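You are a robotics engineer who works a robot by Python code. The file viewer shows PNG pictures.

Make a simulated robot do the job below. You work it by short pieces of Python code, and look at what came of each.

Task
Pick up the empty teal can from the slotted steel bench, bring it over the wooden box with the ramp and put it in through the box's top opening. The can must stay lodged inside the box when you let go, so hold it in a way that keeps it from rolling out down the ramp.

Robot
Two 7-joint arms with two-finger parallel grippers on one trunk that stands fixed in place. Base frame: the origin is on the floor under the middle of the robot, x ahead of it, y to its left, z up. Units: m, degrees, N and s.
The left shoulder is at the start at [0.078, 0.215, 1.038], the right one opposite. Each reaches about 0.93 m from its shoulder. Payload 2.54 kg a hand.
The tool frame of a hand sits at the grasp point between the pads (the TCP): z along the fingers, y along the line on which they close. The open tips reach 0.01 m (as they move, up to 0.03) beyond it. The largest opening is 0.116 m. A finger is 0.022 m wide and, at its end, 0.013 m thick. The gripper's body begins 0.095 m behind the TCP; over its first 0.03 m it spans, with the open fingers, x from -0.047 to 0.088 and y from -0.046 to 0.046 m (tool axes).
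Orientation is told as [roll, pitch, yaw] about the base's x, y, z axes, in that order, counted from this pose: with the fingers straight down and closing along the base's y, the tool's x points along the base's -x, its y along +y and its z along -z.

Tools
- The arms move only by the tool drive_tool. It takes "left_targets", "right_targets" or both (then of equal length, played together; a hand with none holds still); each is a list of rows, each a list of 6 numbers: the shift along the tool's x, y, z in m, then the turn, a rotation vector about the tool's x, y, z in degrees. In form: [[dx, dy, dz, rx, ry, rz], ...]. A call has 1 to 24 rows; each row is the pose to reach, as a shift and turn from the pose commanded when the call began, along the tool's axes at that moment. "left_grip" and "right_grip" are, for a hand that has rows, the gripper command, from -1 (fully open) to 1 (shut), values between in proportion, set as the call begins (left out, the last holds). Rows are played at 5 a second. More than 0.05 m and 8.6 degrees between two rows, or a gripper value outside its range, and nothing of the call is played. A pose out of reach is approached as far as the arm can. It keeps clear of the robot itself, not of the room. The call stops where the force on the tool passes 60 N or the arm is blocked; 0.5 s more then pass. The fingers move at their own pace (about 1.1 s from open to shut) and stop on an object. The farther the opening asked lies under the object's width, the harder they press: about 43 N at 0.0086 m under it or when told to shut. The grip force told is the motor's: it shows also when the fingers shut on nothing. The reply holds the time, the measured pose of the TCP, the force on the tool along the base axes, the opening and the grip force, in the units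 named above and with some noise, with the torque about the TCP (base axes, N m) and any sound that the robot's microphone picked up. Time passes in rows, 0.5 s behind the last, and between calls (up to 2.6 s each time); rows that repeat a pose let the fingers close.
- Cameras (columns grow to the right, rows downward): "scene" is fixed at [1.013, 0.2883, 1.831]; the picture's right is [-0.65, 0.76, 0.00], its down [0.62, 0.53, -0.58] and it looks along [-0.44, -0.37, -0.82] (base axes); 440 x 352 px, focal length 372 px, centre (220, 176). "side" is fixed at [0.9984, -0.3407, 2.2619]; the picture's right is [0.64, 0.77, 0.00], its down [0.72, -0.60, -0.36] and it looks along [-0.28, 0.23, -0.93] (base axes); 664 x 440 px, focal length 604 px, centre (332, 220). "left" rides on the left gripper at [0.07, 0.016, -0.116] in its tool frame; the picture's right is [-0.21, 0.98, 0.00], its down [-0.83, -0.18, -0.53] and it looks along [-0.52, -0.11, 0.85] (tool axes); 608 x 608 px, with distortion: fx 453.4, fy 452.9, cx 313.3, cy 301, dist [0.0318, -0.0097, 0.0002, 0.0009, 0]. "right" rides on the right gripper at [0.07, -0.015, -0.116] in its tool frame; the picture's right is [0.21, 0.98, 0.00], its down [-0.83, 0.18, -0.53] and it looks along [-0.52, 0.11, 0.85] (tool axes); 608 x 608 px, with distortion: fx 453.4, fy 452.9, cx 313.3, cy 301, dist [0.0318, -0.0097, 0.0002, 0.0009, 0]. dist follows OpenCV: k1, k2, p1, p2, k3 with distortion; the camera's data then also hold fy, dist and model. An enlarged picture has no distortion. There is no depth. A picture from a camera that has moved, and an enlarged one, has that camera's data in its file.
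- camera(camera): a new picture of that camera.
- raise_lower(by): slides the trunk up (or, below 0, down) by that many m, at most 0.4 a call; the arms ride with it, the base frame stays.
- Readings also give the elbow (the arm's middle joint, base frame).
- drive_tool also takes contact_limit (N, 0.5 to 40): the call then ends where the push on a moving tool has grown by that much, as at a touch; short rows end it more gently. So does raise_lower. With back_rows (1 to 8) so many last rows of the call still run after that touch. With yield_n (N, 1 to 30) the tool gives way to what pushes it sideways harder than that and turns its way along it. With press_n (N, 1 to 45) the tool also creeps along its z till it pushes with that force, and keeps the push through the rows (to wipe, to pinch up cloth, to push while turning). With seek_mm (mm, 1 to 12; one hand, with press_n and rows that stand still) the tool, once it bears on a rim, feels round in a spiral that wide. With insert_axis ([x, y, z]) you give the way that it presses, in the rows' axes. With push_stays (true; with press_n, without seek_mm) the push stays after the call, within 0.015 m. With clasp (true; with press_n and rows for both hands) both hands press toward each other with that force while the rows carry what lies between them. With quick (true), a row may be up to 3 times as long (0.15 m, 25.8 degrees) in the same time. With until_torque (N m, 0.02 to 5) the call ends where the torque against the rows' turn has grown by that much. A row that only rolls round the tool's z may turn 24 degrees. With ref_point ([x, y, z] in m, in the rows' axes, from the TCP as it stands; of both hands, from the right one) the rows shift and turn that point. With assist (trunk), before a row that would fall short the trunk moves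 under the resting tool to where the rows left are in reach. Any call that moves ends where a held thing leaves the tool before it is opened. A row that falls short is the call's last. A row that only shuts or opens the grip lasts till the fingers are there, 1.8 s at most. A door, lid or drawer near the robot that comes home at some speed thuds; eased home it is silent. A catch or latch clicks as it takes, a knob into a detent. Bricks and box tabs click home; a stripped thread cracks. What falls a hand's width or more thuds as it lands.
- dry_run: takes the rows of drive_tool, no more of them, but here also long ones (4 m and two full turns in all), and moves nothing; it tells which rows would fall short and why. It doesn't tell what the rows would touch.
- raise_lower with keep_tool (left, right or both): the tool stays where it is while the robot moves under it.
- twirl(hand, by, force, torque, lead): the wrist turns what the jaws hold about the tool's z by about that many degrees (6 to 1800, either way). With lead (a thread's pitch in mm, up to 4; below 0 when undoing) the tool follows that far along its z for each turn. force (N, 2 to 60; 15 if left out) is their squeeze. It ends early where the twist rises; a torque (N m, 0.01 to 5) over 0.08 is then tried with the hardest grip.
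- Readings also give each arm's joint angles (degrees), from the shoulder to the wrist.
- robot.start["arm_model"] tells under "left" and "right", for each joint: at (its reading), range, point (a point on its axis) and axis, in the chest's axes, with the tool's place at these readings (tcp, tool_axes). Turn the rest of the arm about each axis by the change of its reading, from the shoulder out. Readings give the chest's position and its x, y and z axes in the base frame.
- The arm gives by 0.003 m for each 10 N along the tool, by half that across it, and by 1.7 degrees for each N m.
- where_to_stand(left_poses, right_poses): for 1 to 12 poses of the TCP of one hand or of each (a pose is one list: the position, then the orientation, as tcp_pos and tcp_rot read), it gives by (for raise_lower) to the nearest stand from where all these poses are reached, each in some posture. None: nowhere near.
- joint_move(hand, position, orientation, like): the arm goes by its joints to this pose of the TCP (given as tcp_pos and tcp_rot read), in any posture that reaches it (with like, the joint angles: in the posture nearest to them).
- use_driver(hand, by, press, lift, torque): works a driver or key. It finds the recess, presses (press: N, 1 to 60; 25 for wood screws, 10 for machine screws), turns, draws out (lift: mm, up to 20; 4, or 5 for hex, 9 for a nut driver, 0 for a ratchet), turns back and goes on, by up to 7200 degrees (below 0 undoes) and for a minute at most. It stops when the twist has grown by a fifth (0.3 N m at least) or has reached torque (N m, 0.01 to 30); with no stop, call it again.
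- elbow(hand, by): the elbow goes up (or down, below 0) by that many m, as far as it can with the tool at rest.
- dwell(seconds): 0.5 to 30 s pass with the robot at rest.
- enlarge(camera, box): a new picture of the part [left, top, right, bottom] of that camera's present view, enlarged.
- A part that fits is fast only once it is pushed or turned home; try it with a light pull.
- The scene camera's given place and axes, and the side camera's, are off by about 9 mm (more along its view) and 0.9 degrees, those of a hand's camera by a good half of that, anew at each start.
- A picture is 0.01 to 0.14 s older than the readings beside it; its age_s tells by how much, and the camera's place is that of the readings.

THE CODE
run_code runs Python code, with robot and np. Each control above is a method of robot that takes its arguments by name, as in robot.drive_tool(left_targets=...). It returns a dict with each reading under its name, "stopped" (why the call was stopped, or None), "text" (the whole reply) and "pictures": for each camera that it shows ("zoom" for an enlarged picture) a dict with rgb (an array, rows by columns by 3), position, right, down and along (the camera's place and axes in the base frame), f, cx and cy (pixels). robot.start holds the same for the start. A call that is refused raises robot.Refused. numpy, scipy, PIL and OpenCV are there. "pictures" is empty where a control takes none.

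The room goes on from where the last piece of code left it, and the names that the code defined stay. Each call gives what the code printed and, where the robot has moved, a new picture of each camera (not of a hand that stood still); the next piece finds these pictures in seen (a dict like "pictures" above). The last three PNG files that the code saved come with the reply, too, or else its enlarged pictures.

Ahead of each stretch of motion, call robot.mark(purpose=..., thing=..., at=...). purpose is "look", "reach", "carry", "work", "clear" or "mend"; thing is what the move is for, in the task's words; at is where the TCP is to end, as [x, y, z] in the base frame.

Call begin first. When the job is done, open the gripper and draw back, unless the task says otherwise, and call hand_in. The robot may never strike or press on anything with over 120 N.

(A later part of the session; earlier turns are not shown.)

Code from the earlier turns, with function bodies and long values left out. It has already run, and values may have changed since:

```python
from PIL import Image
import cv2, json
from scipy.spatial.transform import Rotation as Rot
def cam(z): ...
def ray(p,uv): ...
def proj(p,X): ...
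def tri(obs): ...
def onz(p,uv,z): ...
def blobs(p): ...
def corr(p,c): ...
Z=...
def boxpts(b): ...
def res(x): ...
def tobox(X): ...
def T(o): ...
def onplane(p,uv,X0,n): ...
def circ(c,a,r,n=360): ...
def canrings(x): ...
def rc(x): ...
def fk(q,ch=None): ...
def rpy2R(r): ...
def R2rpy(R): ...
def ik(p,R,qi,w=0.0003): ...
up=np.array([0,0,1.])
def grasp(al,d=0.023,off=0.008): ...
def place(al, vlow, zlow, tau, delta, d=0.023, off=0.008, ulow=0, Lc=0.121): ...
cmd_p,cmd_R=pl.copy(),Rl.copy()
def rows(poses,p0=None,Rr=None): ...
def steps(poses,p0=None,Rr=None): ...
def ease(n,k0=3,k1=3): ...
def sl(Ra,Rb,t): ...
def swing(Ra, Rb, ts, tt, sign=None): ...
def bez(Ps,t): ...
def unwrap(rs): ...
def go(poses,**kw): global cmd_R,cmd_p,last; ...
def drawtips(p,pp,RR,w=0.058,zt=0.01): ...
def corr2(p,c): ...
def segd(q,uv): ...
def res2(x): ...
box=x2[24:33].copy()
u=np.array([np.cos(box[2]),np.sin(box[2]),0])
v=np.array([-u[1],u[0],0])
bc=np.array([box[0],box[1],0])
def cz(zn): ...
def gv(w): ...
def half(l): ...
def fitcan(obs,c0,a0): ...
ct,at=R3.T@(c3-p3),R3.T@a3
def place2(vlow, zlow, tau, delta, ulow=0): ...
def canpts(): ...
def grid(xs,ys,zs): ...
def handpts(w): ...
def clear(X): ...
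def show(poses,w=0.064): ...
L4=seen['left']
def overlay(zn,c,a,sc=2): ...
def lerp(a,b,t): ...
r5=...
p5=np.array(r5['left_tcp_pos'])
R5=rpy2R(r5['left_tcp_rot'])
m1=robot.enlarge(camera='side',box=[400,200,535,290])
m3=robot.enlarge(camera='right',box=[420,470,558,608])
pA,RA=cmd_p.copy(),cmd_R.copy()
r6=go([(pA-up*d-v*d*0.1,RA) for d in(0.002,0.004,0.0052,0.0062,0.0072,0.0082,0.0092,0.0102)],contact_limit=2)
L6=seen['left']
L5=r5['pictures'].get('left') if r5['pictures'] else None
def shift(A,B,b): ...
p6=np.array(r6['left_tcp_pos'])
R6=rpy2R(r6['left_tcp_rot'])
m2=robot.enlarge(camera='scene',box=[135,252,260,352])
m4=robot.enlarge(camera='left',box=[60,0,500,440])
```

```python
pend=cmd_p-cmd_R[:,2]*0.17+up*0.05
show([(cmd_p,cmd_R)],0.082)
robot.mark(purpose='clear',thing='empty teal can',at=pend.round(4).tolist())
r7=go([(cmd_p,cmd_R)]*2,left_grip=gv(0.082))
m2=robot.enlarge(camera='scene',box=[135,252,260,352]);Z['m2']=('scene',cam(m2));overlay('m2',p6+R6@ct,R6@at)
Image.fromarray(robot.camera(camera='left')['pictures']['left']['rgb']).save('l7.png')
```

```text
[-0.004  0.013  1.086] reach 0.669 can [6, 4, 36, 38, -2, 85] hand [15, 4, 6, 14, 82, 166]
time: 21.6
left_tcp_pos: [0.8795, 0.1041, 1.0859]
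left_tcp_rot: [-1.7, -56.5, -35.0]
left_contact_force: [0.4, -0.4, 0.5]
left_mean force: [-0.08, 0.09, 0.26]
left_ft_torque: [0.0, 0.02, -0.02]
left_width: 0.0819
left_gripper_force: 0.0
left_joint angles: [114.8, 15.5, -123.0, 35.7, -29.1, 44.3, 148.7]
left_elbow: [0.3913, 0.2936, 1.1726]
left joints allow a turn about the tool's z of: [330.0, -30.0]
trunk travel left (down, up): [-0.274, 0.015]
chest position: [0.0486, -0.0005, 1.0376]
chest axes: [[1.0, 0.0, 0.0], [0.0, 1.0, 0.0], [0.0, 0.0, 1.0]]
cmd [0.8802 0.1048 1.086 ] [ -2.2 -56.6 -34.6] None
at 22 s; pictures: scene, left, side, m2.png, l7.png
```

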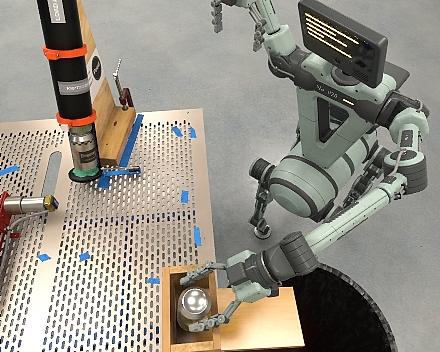

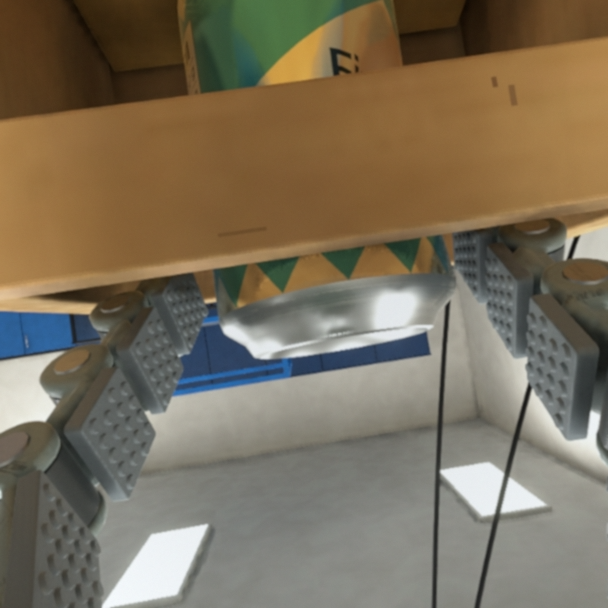

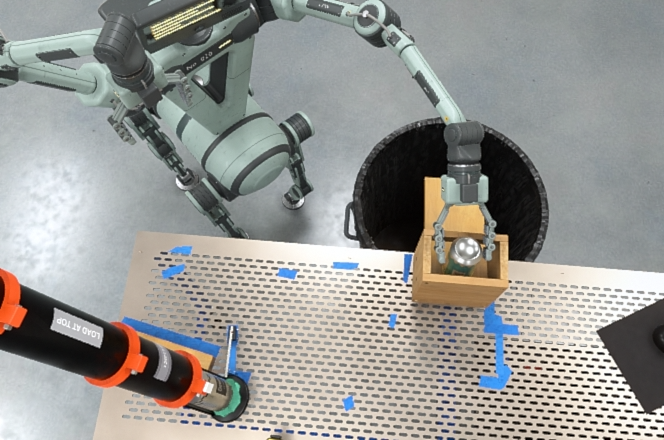

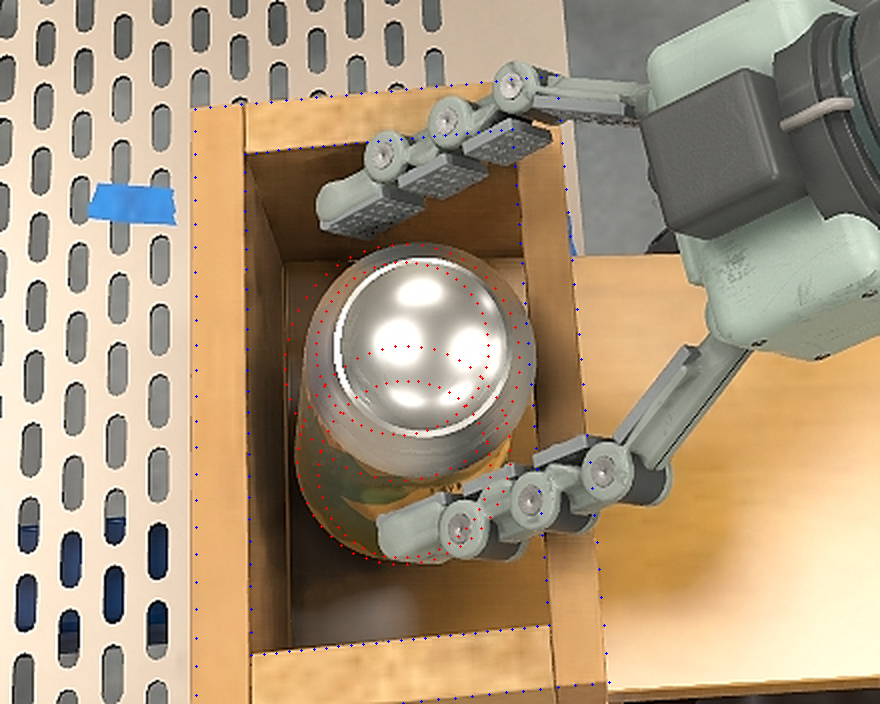

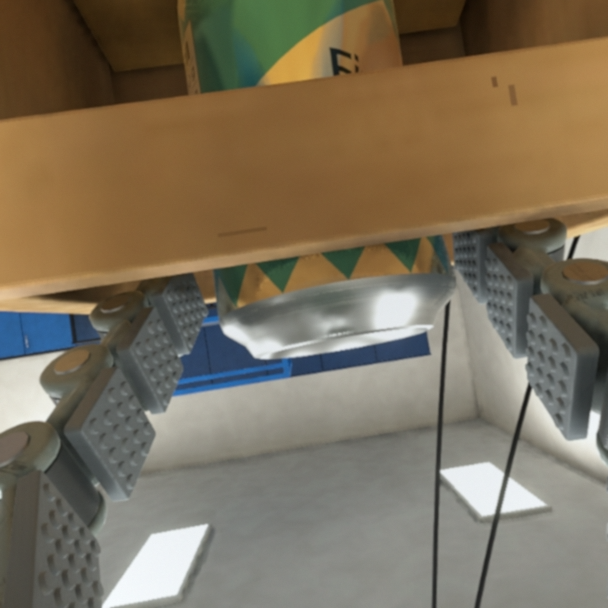

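```python
pA,RA=cmd_p.copy(),cmd_R.copy();sc7=cam(m2)
pm=pA-RA[:,2]*0.05+up*0.025
pend=pA-RA[:,2]*0.18+up*0.03
Re=Rot.from_rotvec(u*np.radians(14)).as_matrix()@RA
pt1=[(lerp(pA,pm,t),RA) for t in ease(4,2,0)]
pt2=[(lerp(pm,pend,t),sl(RA,Re,t)) for t in ease(6,1,2)]
print(Re[:,2]);show(pt1,0.082);show(pt2,0.116)
dr=robot.dry_run(left_targets=rows(pt1+pt2))['text'];print(dr)
if dr.startswith('every'):
    robot.mark(purpose='clear',thing='empty teal can',at=pend.round(4).tolist())
    go(pt1)
    if last['stopped'] is None: r8=go(pt2,left_grip=-1)
```

```text
[ 0.55320742 -0.39321674 -0.73439917]
[-0.004  0.018  1.092] reach 0.667 can [11, -1, 36, 39, 5, 91] hand [21, 6, 6, 15, 89, 172]
[-0.006  0.027  1.104] reach 0.664 can [20, -7, 34, 40, 19, 103] hand [35, 11, 12, 19, 103, 183]
[-0.008  0.041  1.121] reach 0.659 can [34, -7, 33, 42, 39, 120] hand [56, 20, 23, 28, 123, 201]
[-0.009  0.055  1.139] reach 0.655 can [48, -7, 31, 44, 60, 138] hand [78, 35, 38, 42, 144, 218]
[-0.011  0.067  1.147] reach 0.654 can [62, -7, 29, 46, 71, 147] hand [90, 43, 45, 44, 155, 227]
[-0.014  0.091  1.164] reach 0.652 can [91, -4, 32, 53, 92, 164] hand [119, 61, 61, 67, 176, 244]
[-0.017  0.114  1.181] reach 0.653 can [120, 26, 48, 70, 115, 179] hand [148, 83, 83, 95, 201, 261]
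[-0.021  0.138  1.198] reach 0.654 can [151, 59, 73, 94, 137, 195] hand [176, 109, 109, 124, 224, 277]
[-0.023  0.154  1.209] reach 0.656 can [172, 81, 92, 112, 152, 205] hand [195, 127, 127, 144, 239, 287]
[-0.024  0.162  1.215] reach 0.658 can [182, 92, 101, 122, 160, 211] hand [205, 137, 137, 154, 246, 292]
every row is in reach
time: 22.9
left_tcp_pos: [0.8467, 0.1306, 1.1376]
left_tcp_rot: [-1.5, -56.4, -34.9]
left_contact_force: [1.0, 0.6, -0.4]
left_ft_torque: [-0.04, 0.0, -0.02]
left_width: 0.0819
left_gripper_force: 0.0
left_joint angles: [122.7, 21.2, -124.4, 44.2, -30.5, 46.1, 152.2]
left_elbow: [0.3659, 0.3276, 1.2075]
left joints allow a turn about the tool's z of: [330.0, -30.0]
trunk travel left (down, up): [-0.274, 0.015]
chest position: [0.0487, -0.0006, 1.0376]
chest axes: [[1.0, 0.0, -0.0001], [0.0, 1.0, 0.0001], [0.0001, -0.0001, 1.0]]
cmd [0.847  0.13   1.1386] [ -2.2 -56.6 -34.6] None
time: 24.5
left_tcp_pos: [0.7593, 0.1962, 1.2146]
left_tcp_rot: [1.6, -42.9, -37.4]
left_contact_force: [-0.2, -0.1, 0.1]
left_ft_torque: [-0.01, 0.03, 0.0]
left_width: 0.1161
left_gripper_force: 0.1
left_joint angles: [135.7, 23.5, -128.7, 43.4, -33.7, 69.4, 155.3]
left_elbow: [0.3167, 0.3395, 1.2611]
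left joints allow a turn about the tool's z of: [330.0, -20.0]
trunk travel left (down, up): [-0.274, 0.015]
chest position: [0.0487, -0.0005, 1.0376]
chest axes: [[1.0, 0.0, -0.0001], [0.0, 1.0, 0.0001], [0.0001, -0.0001, 1.0]]
cmd [0.7605 0.1956 1.2151] [  1.2 -42.7 -37.2] None
at 24 s; pictures: scene, left, side
```

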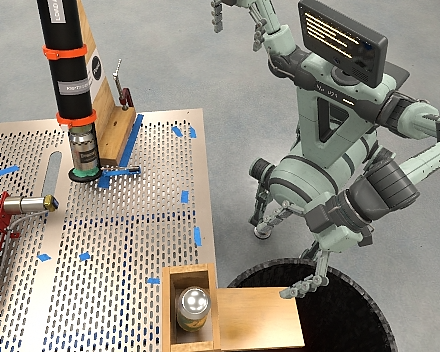

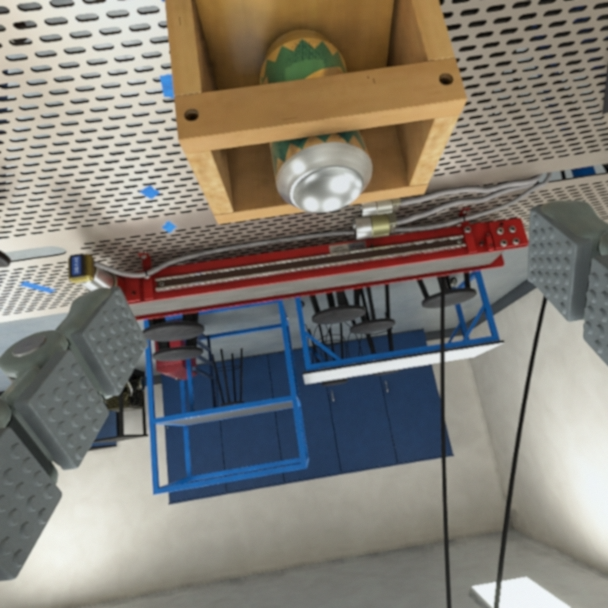

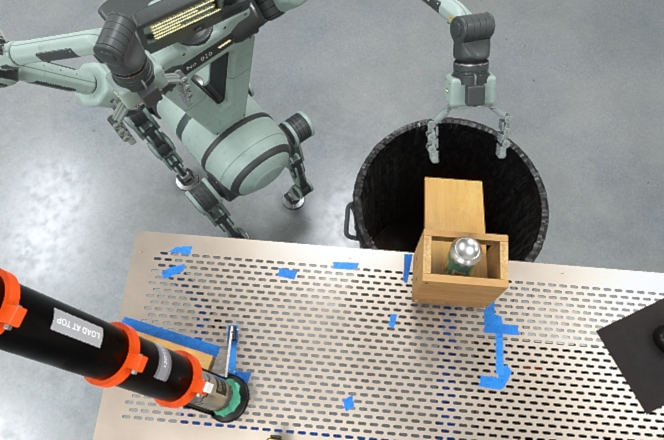

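```python
a1=cam(robot.enlarge(camera='left',box=[190,0,440,250]))['rgb'];b1=cam(robot.enlarge(camera='scene',box=[135,252,260,352]))['rgb']
print(robot.dwell(seconds=3)['text'].splitlines()[0])
a2=cam(robot.enlarge(camera='left',box=[190,0,440,250]))['rgb'];b2=cam(robot.enlarge(camera='scene',box=[135,252,260,352]))['rgb']
Image.fromarray(np.hstack([a1[::-1,::-1],a2[::-1,::-1]])).save('e1.png')
Image.fromarray(np.hstack([sc7['rgb'],b1,b2,np.clip(np.abs(b1.astype(int)-b2)*4,0,255).astype(np.uint8)])).save('e2.png')
```

```text
time: 27.5
at 27 s; pictures: scene, side, e1.png, e2.png
```

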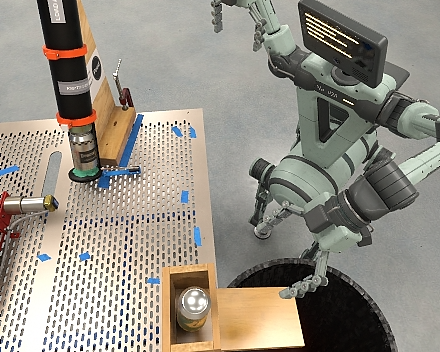

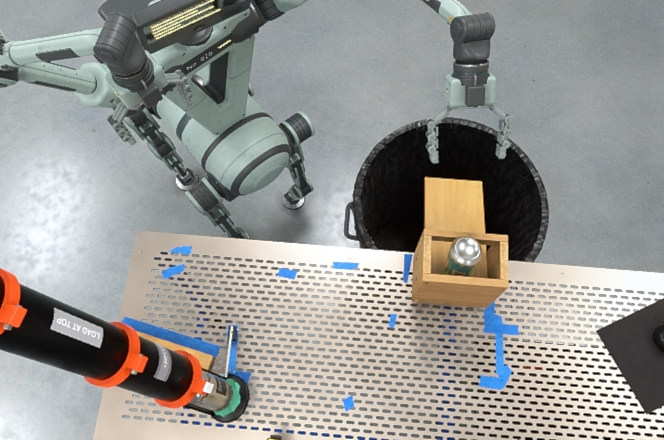

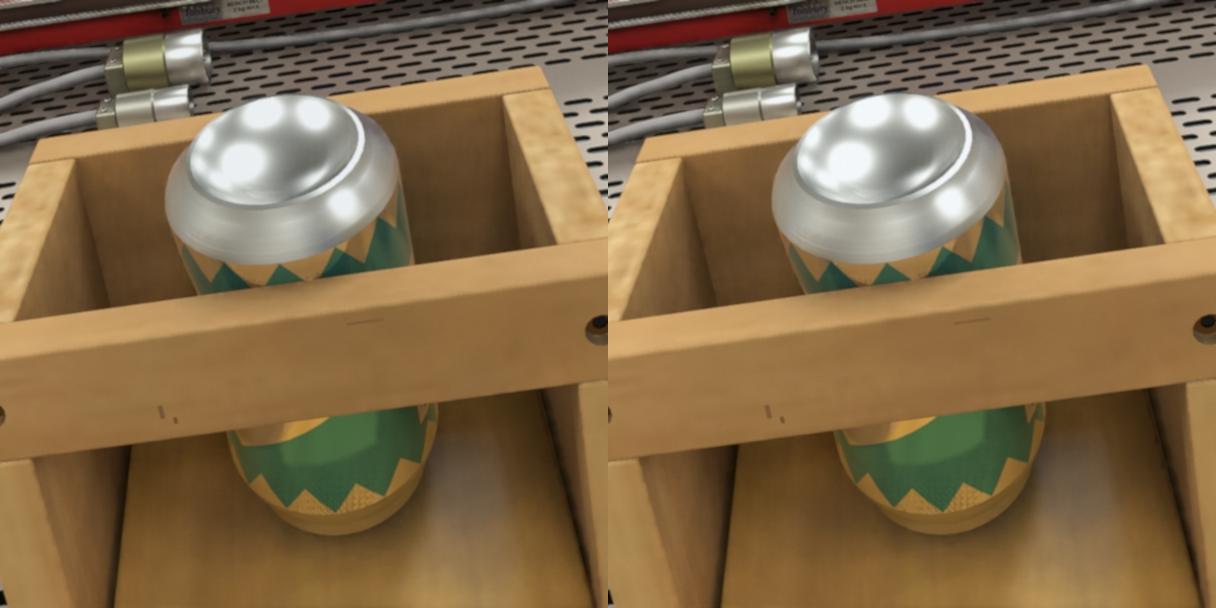

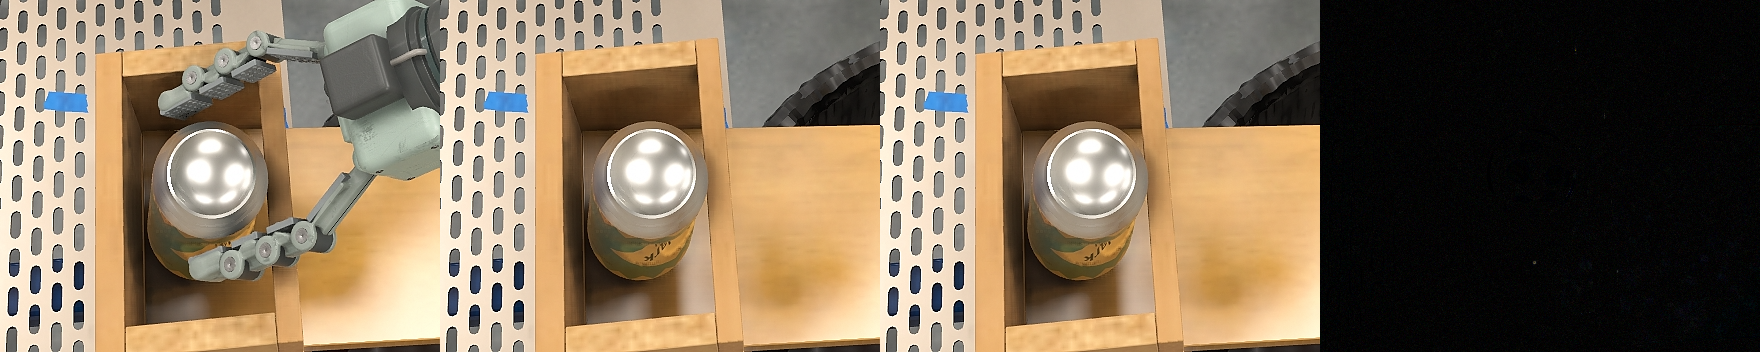

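Request:
hand_in()

```text
Handed in.
```

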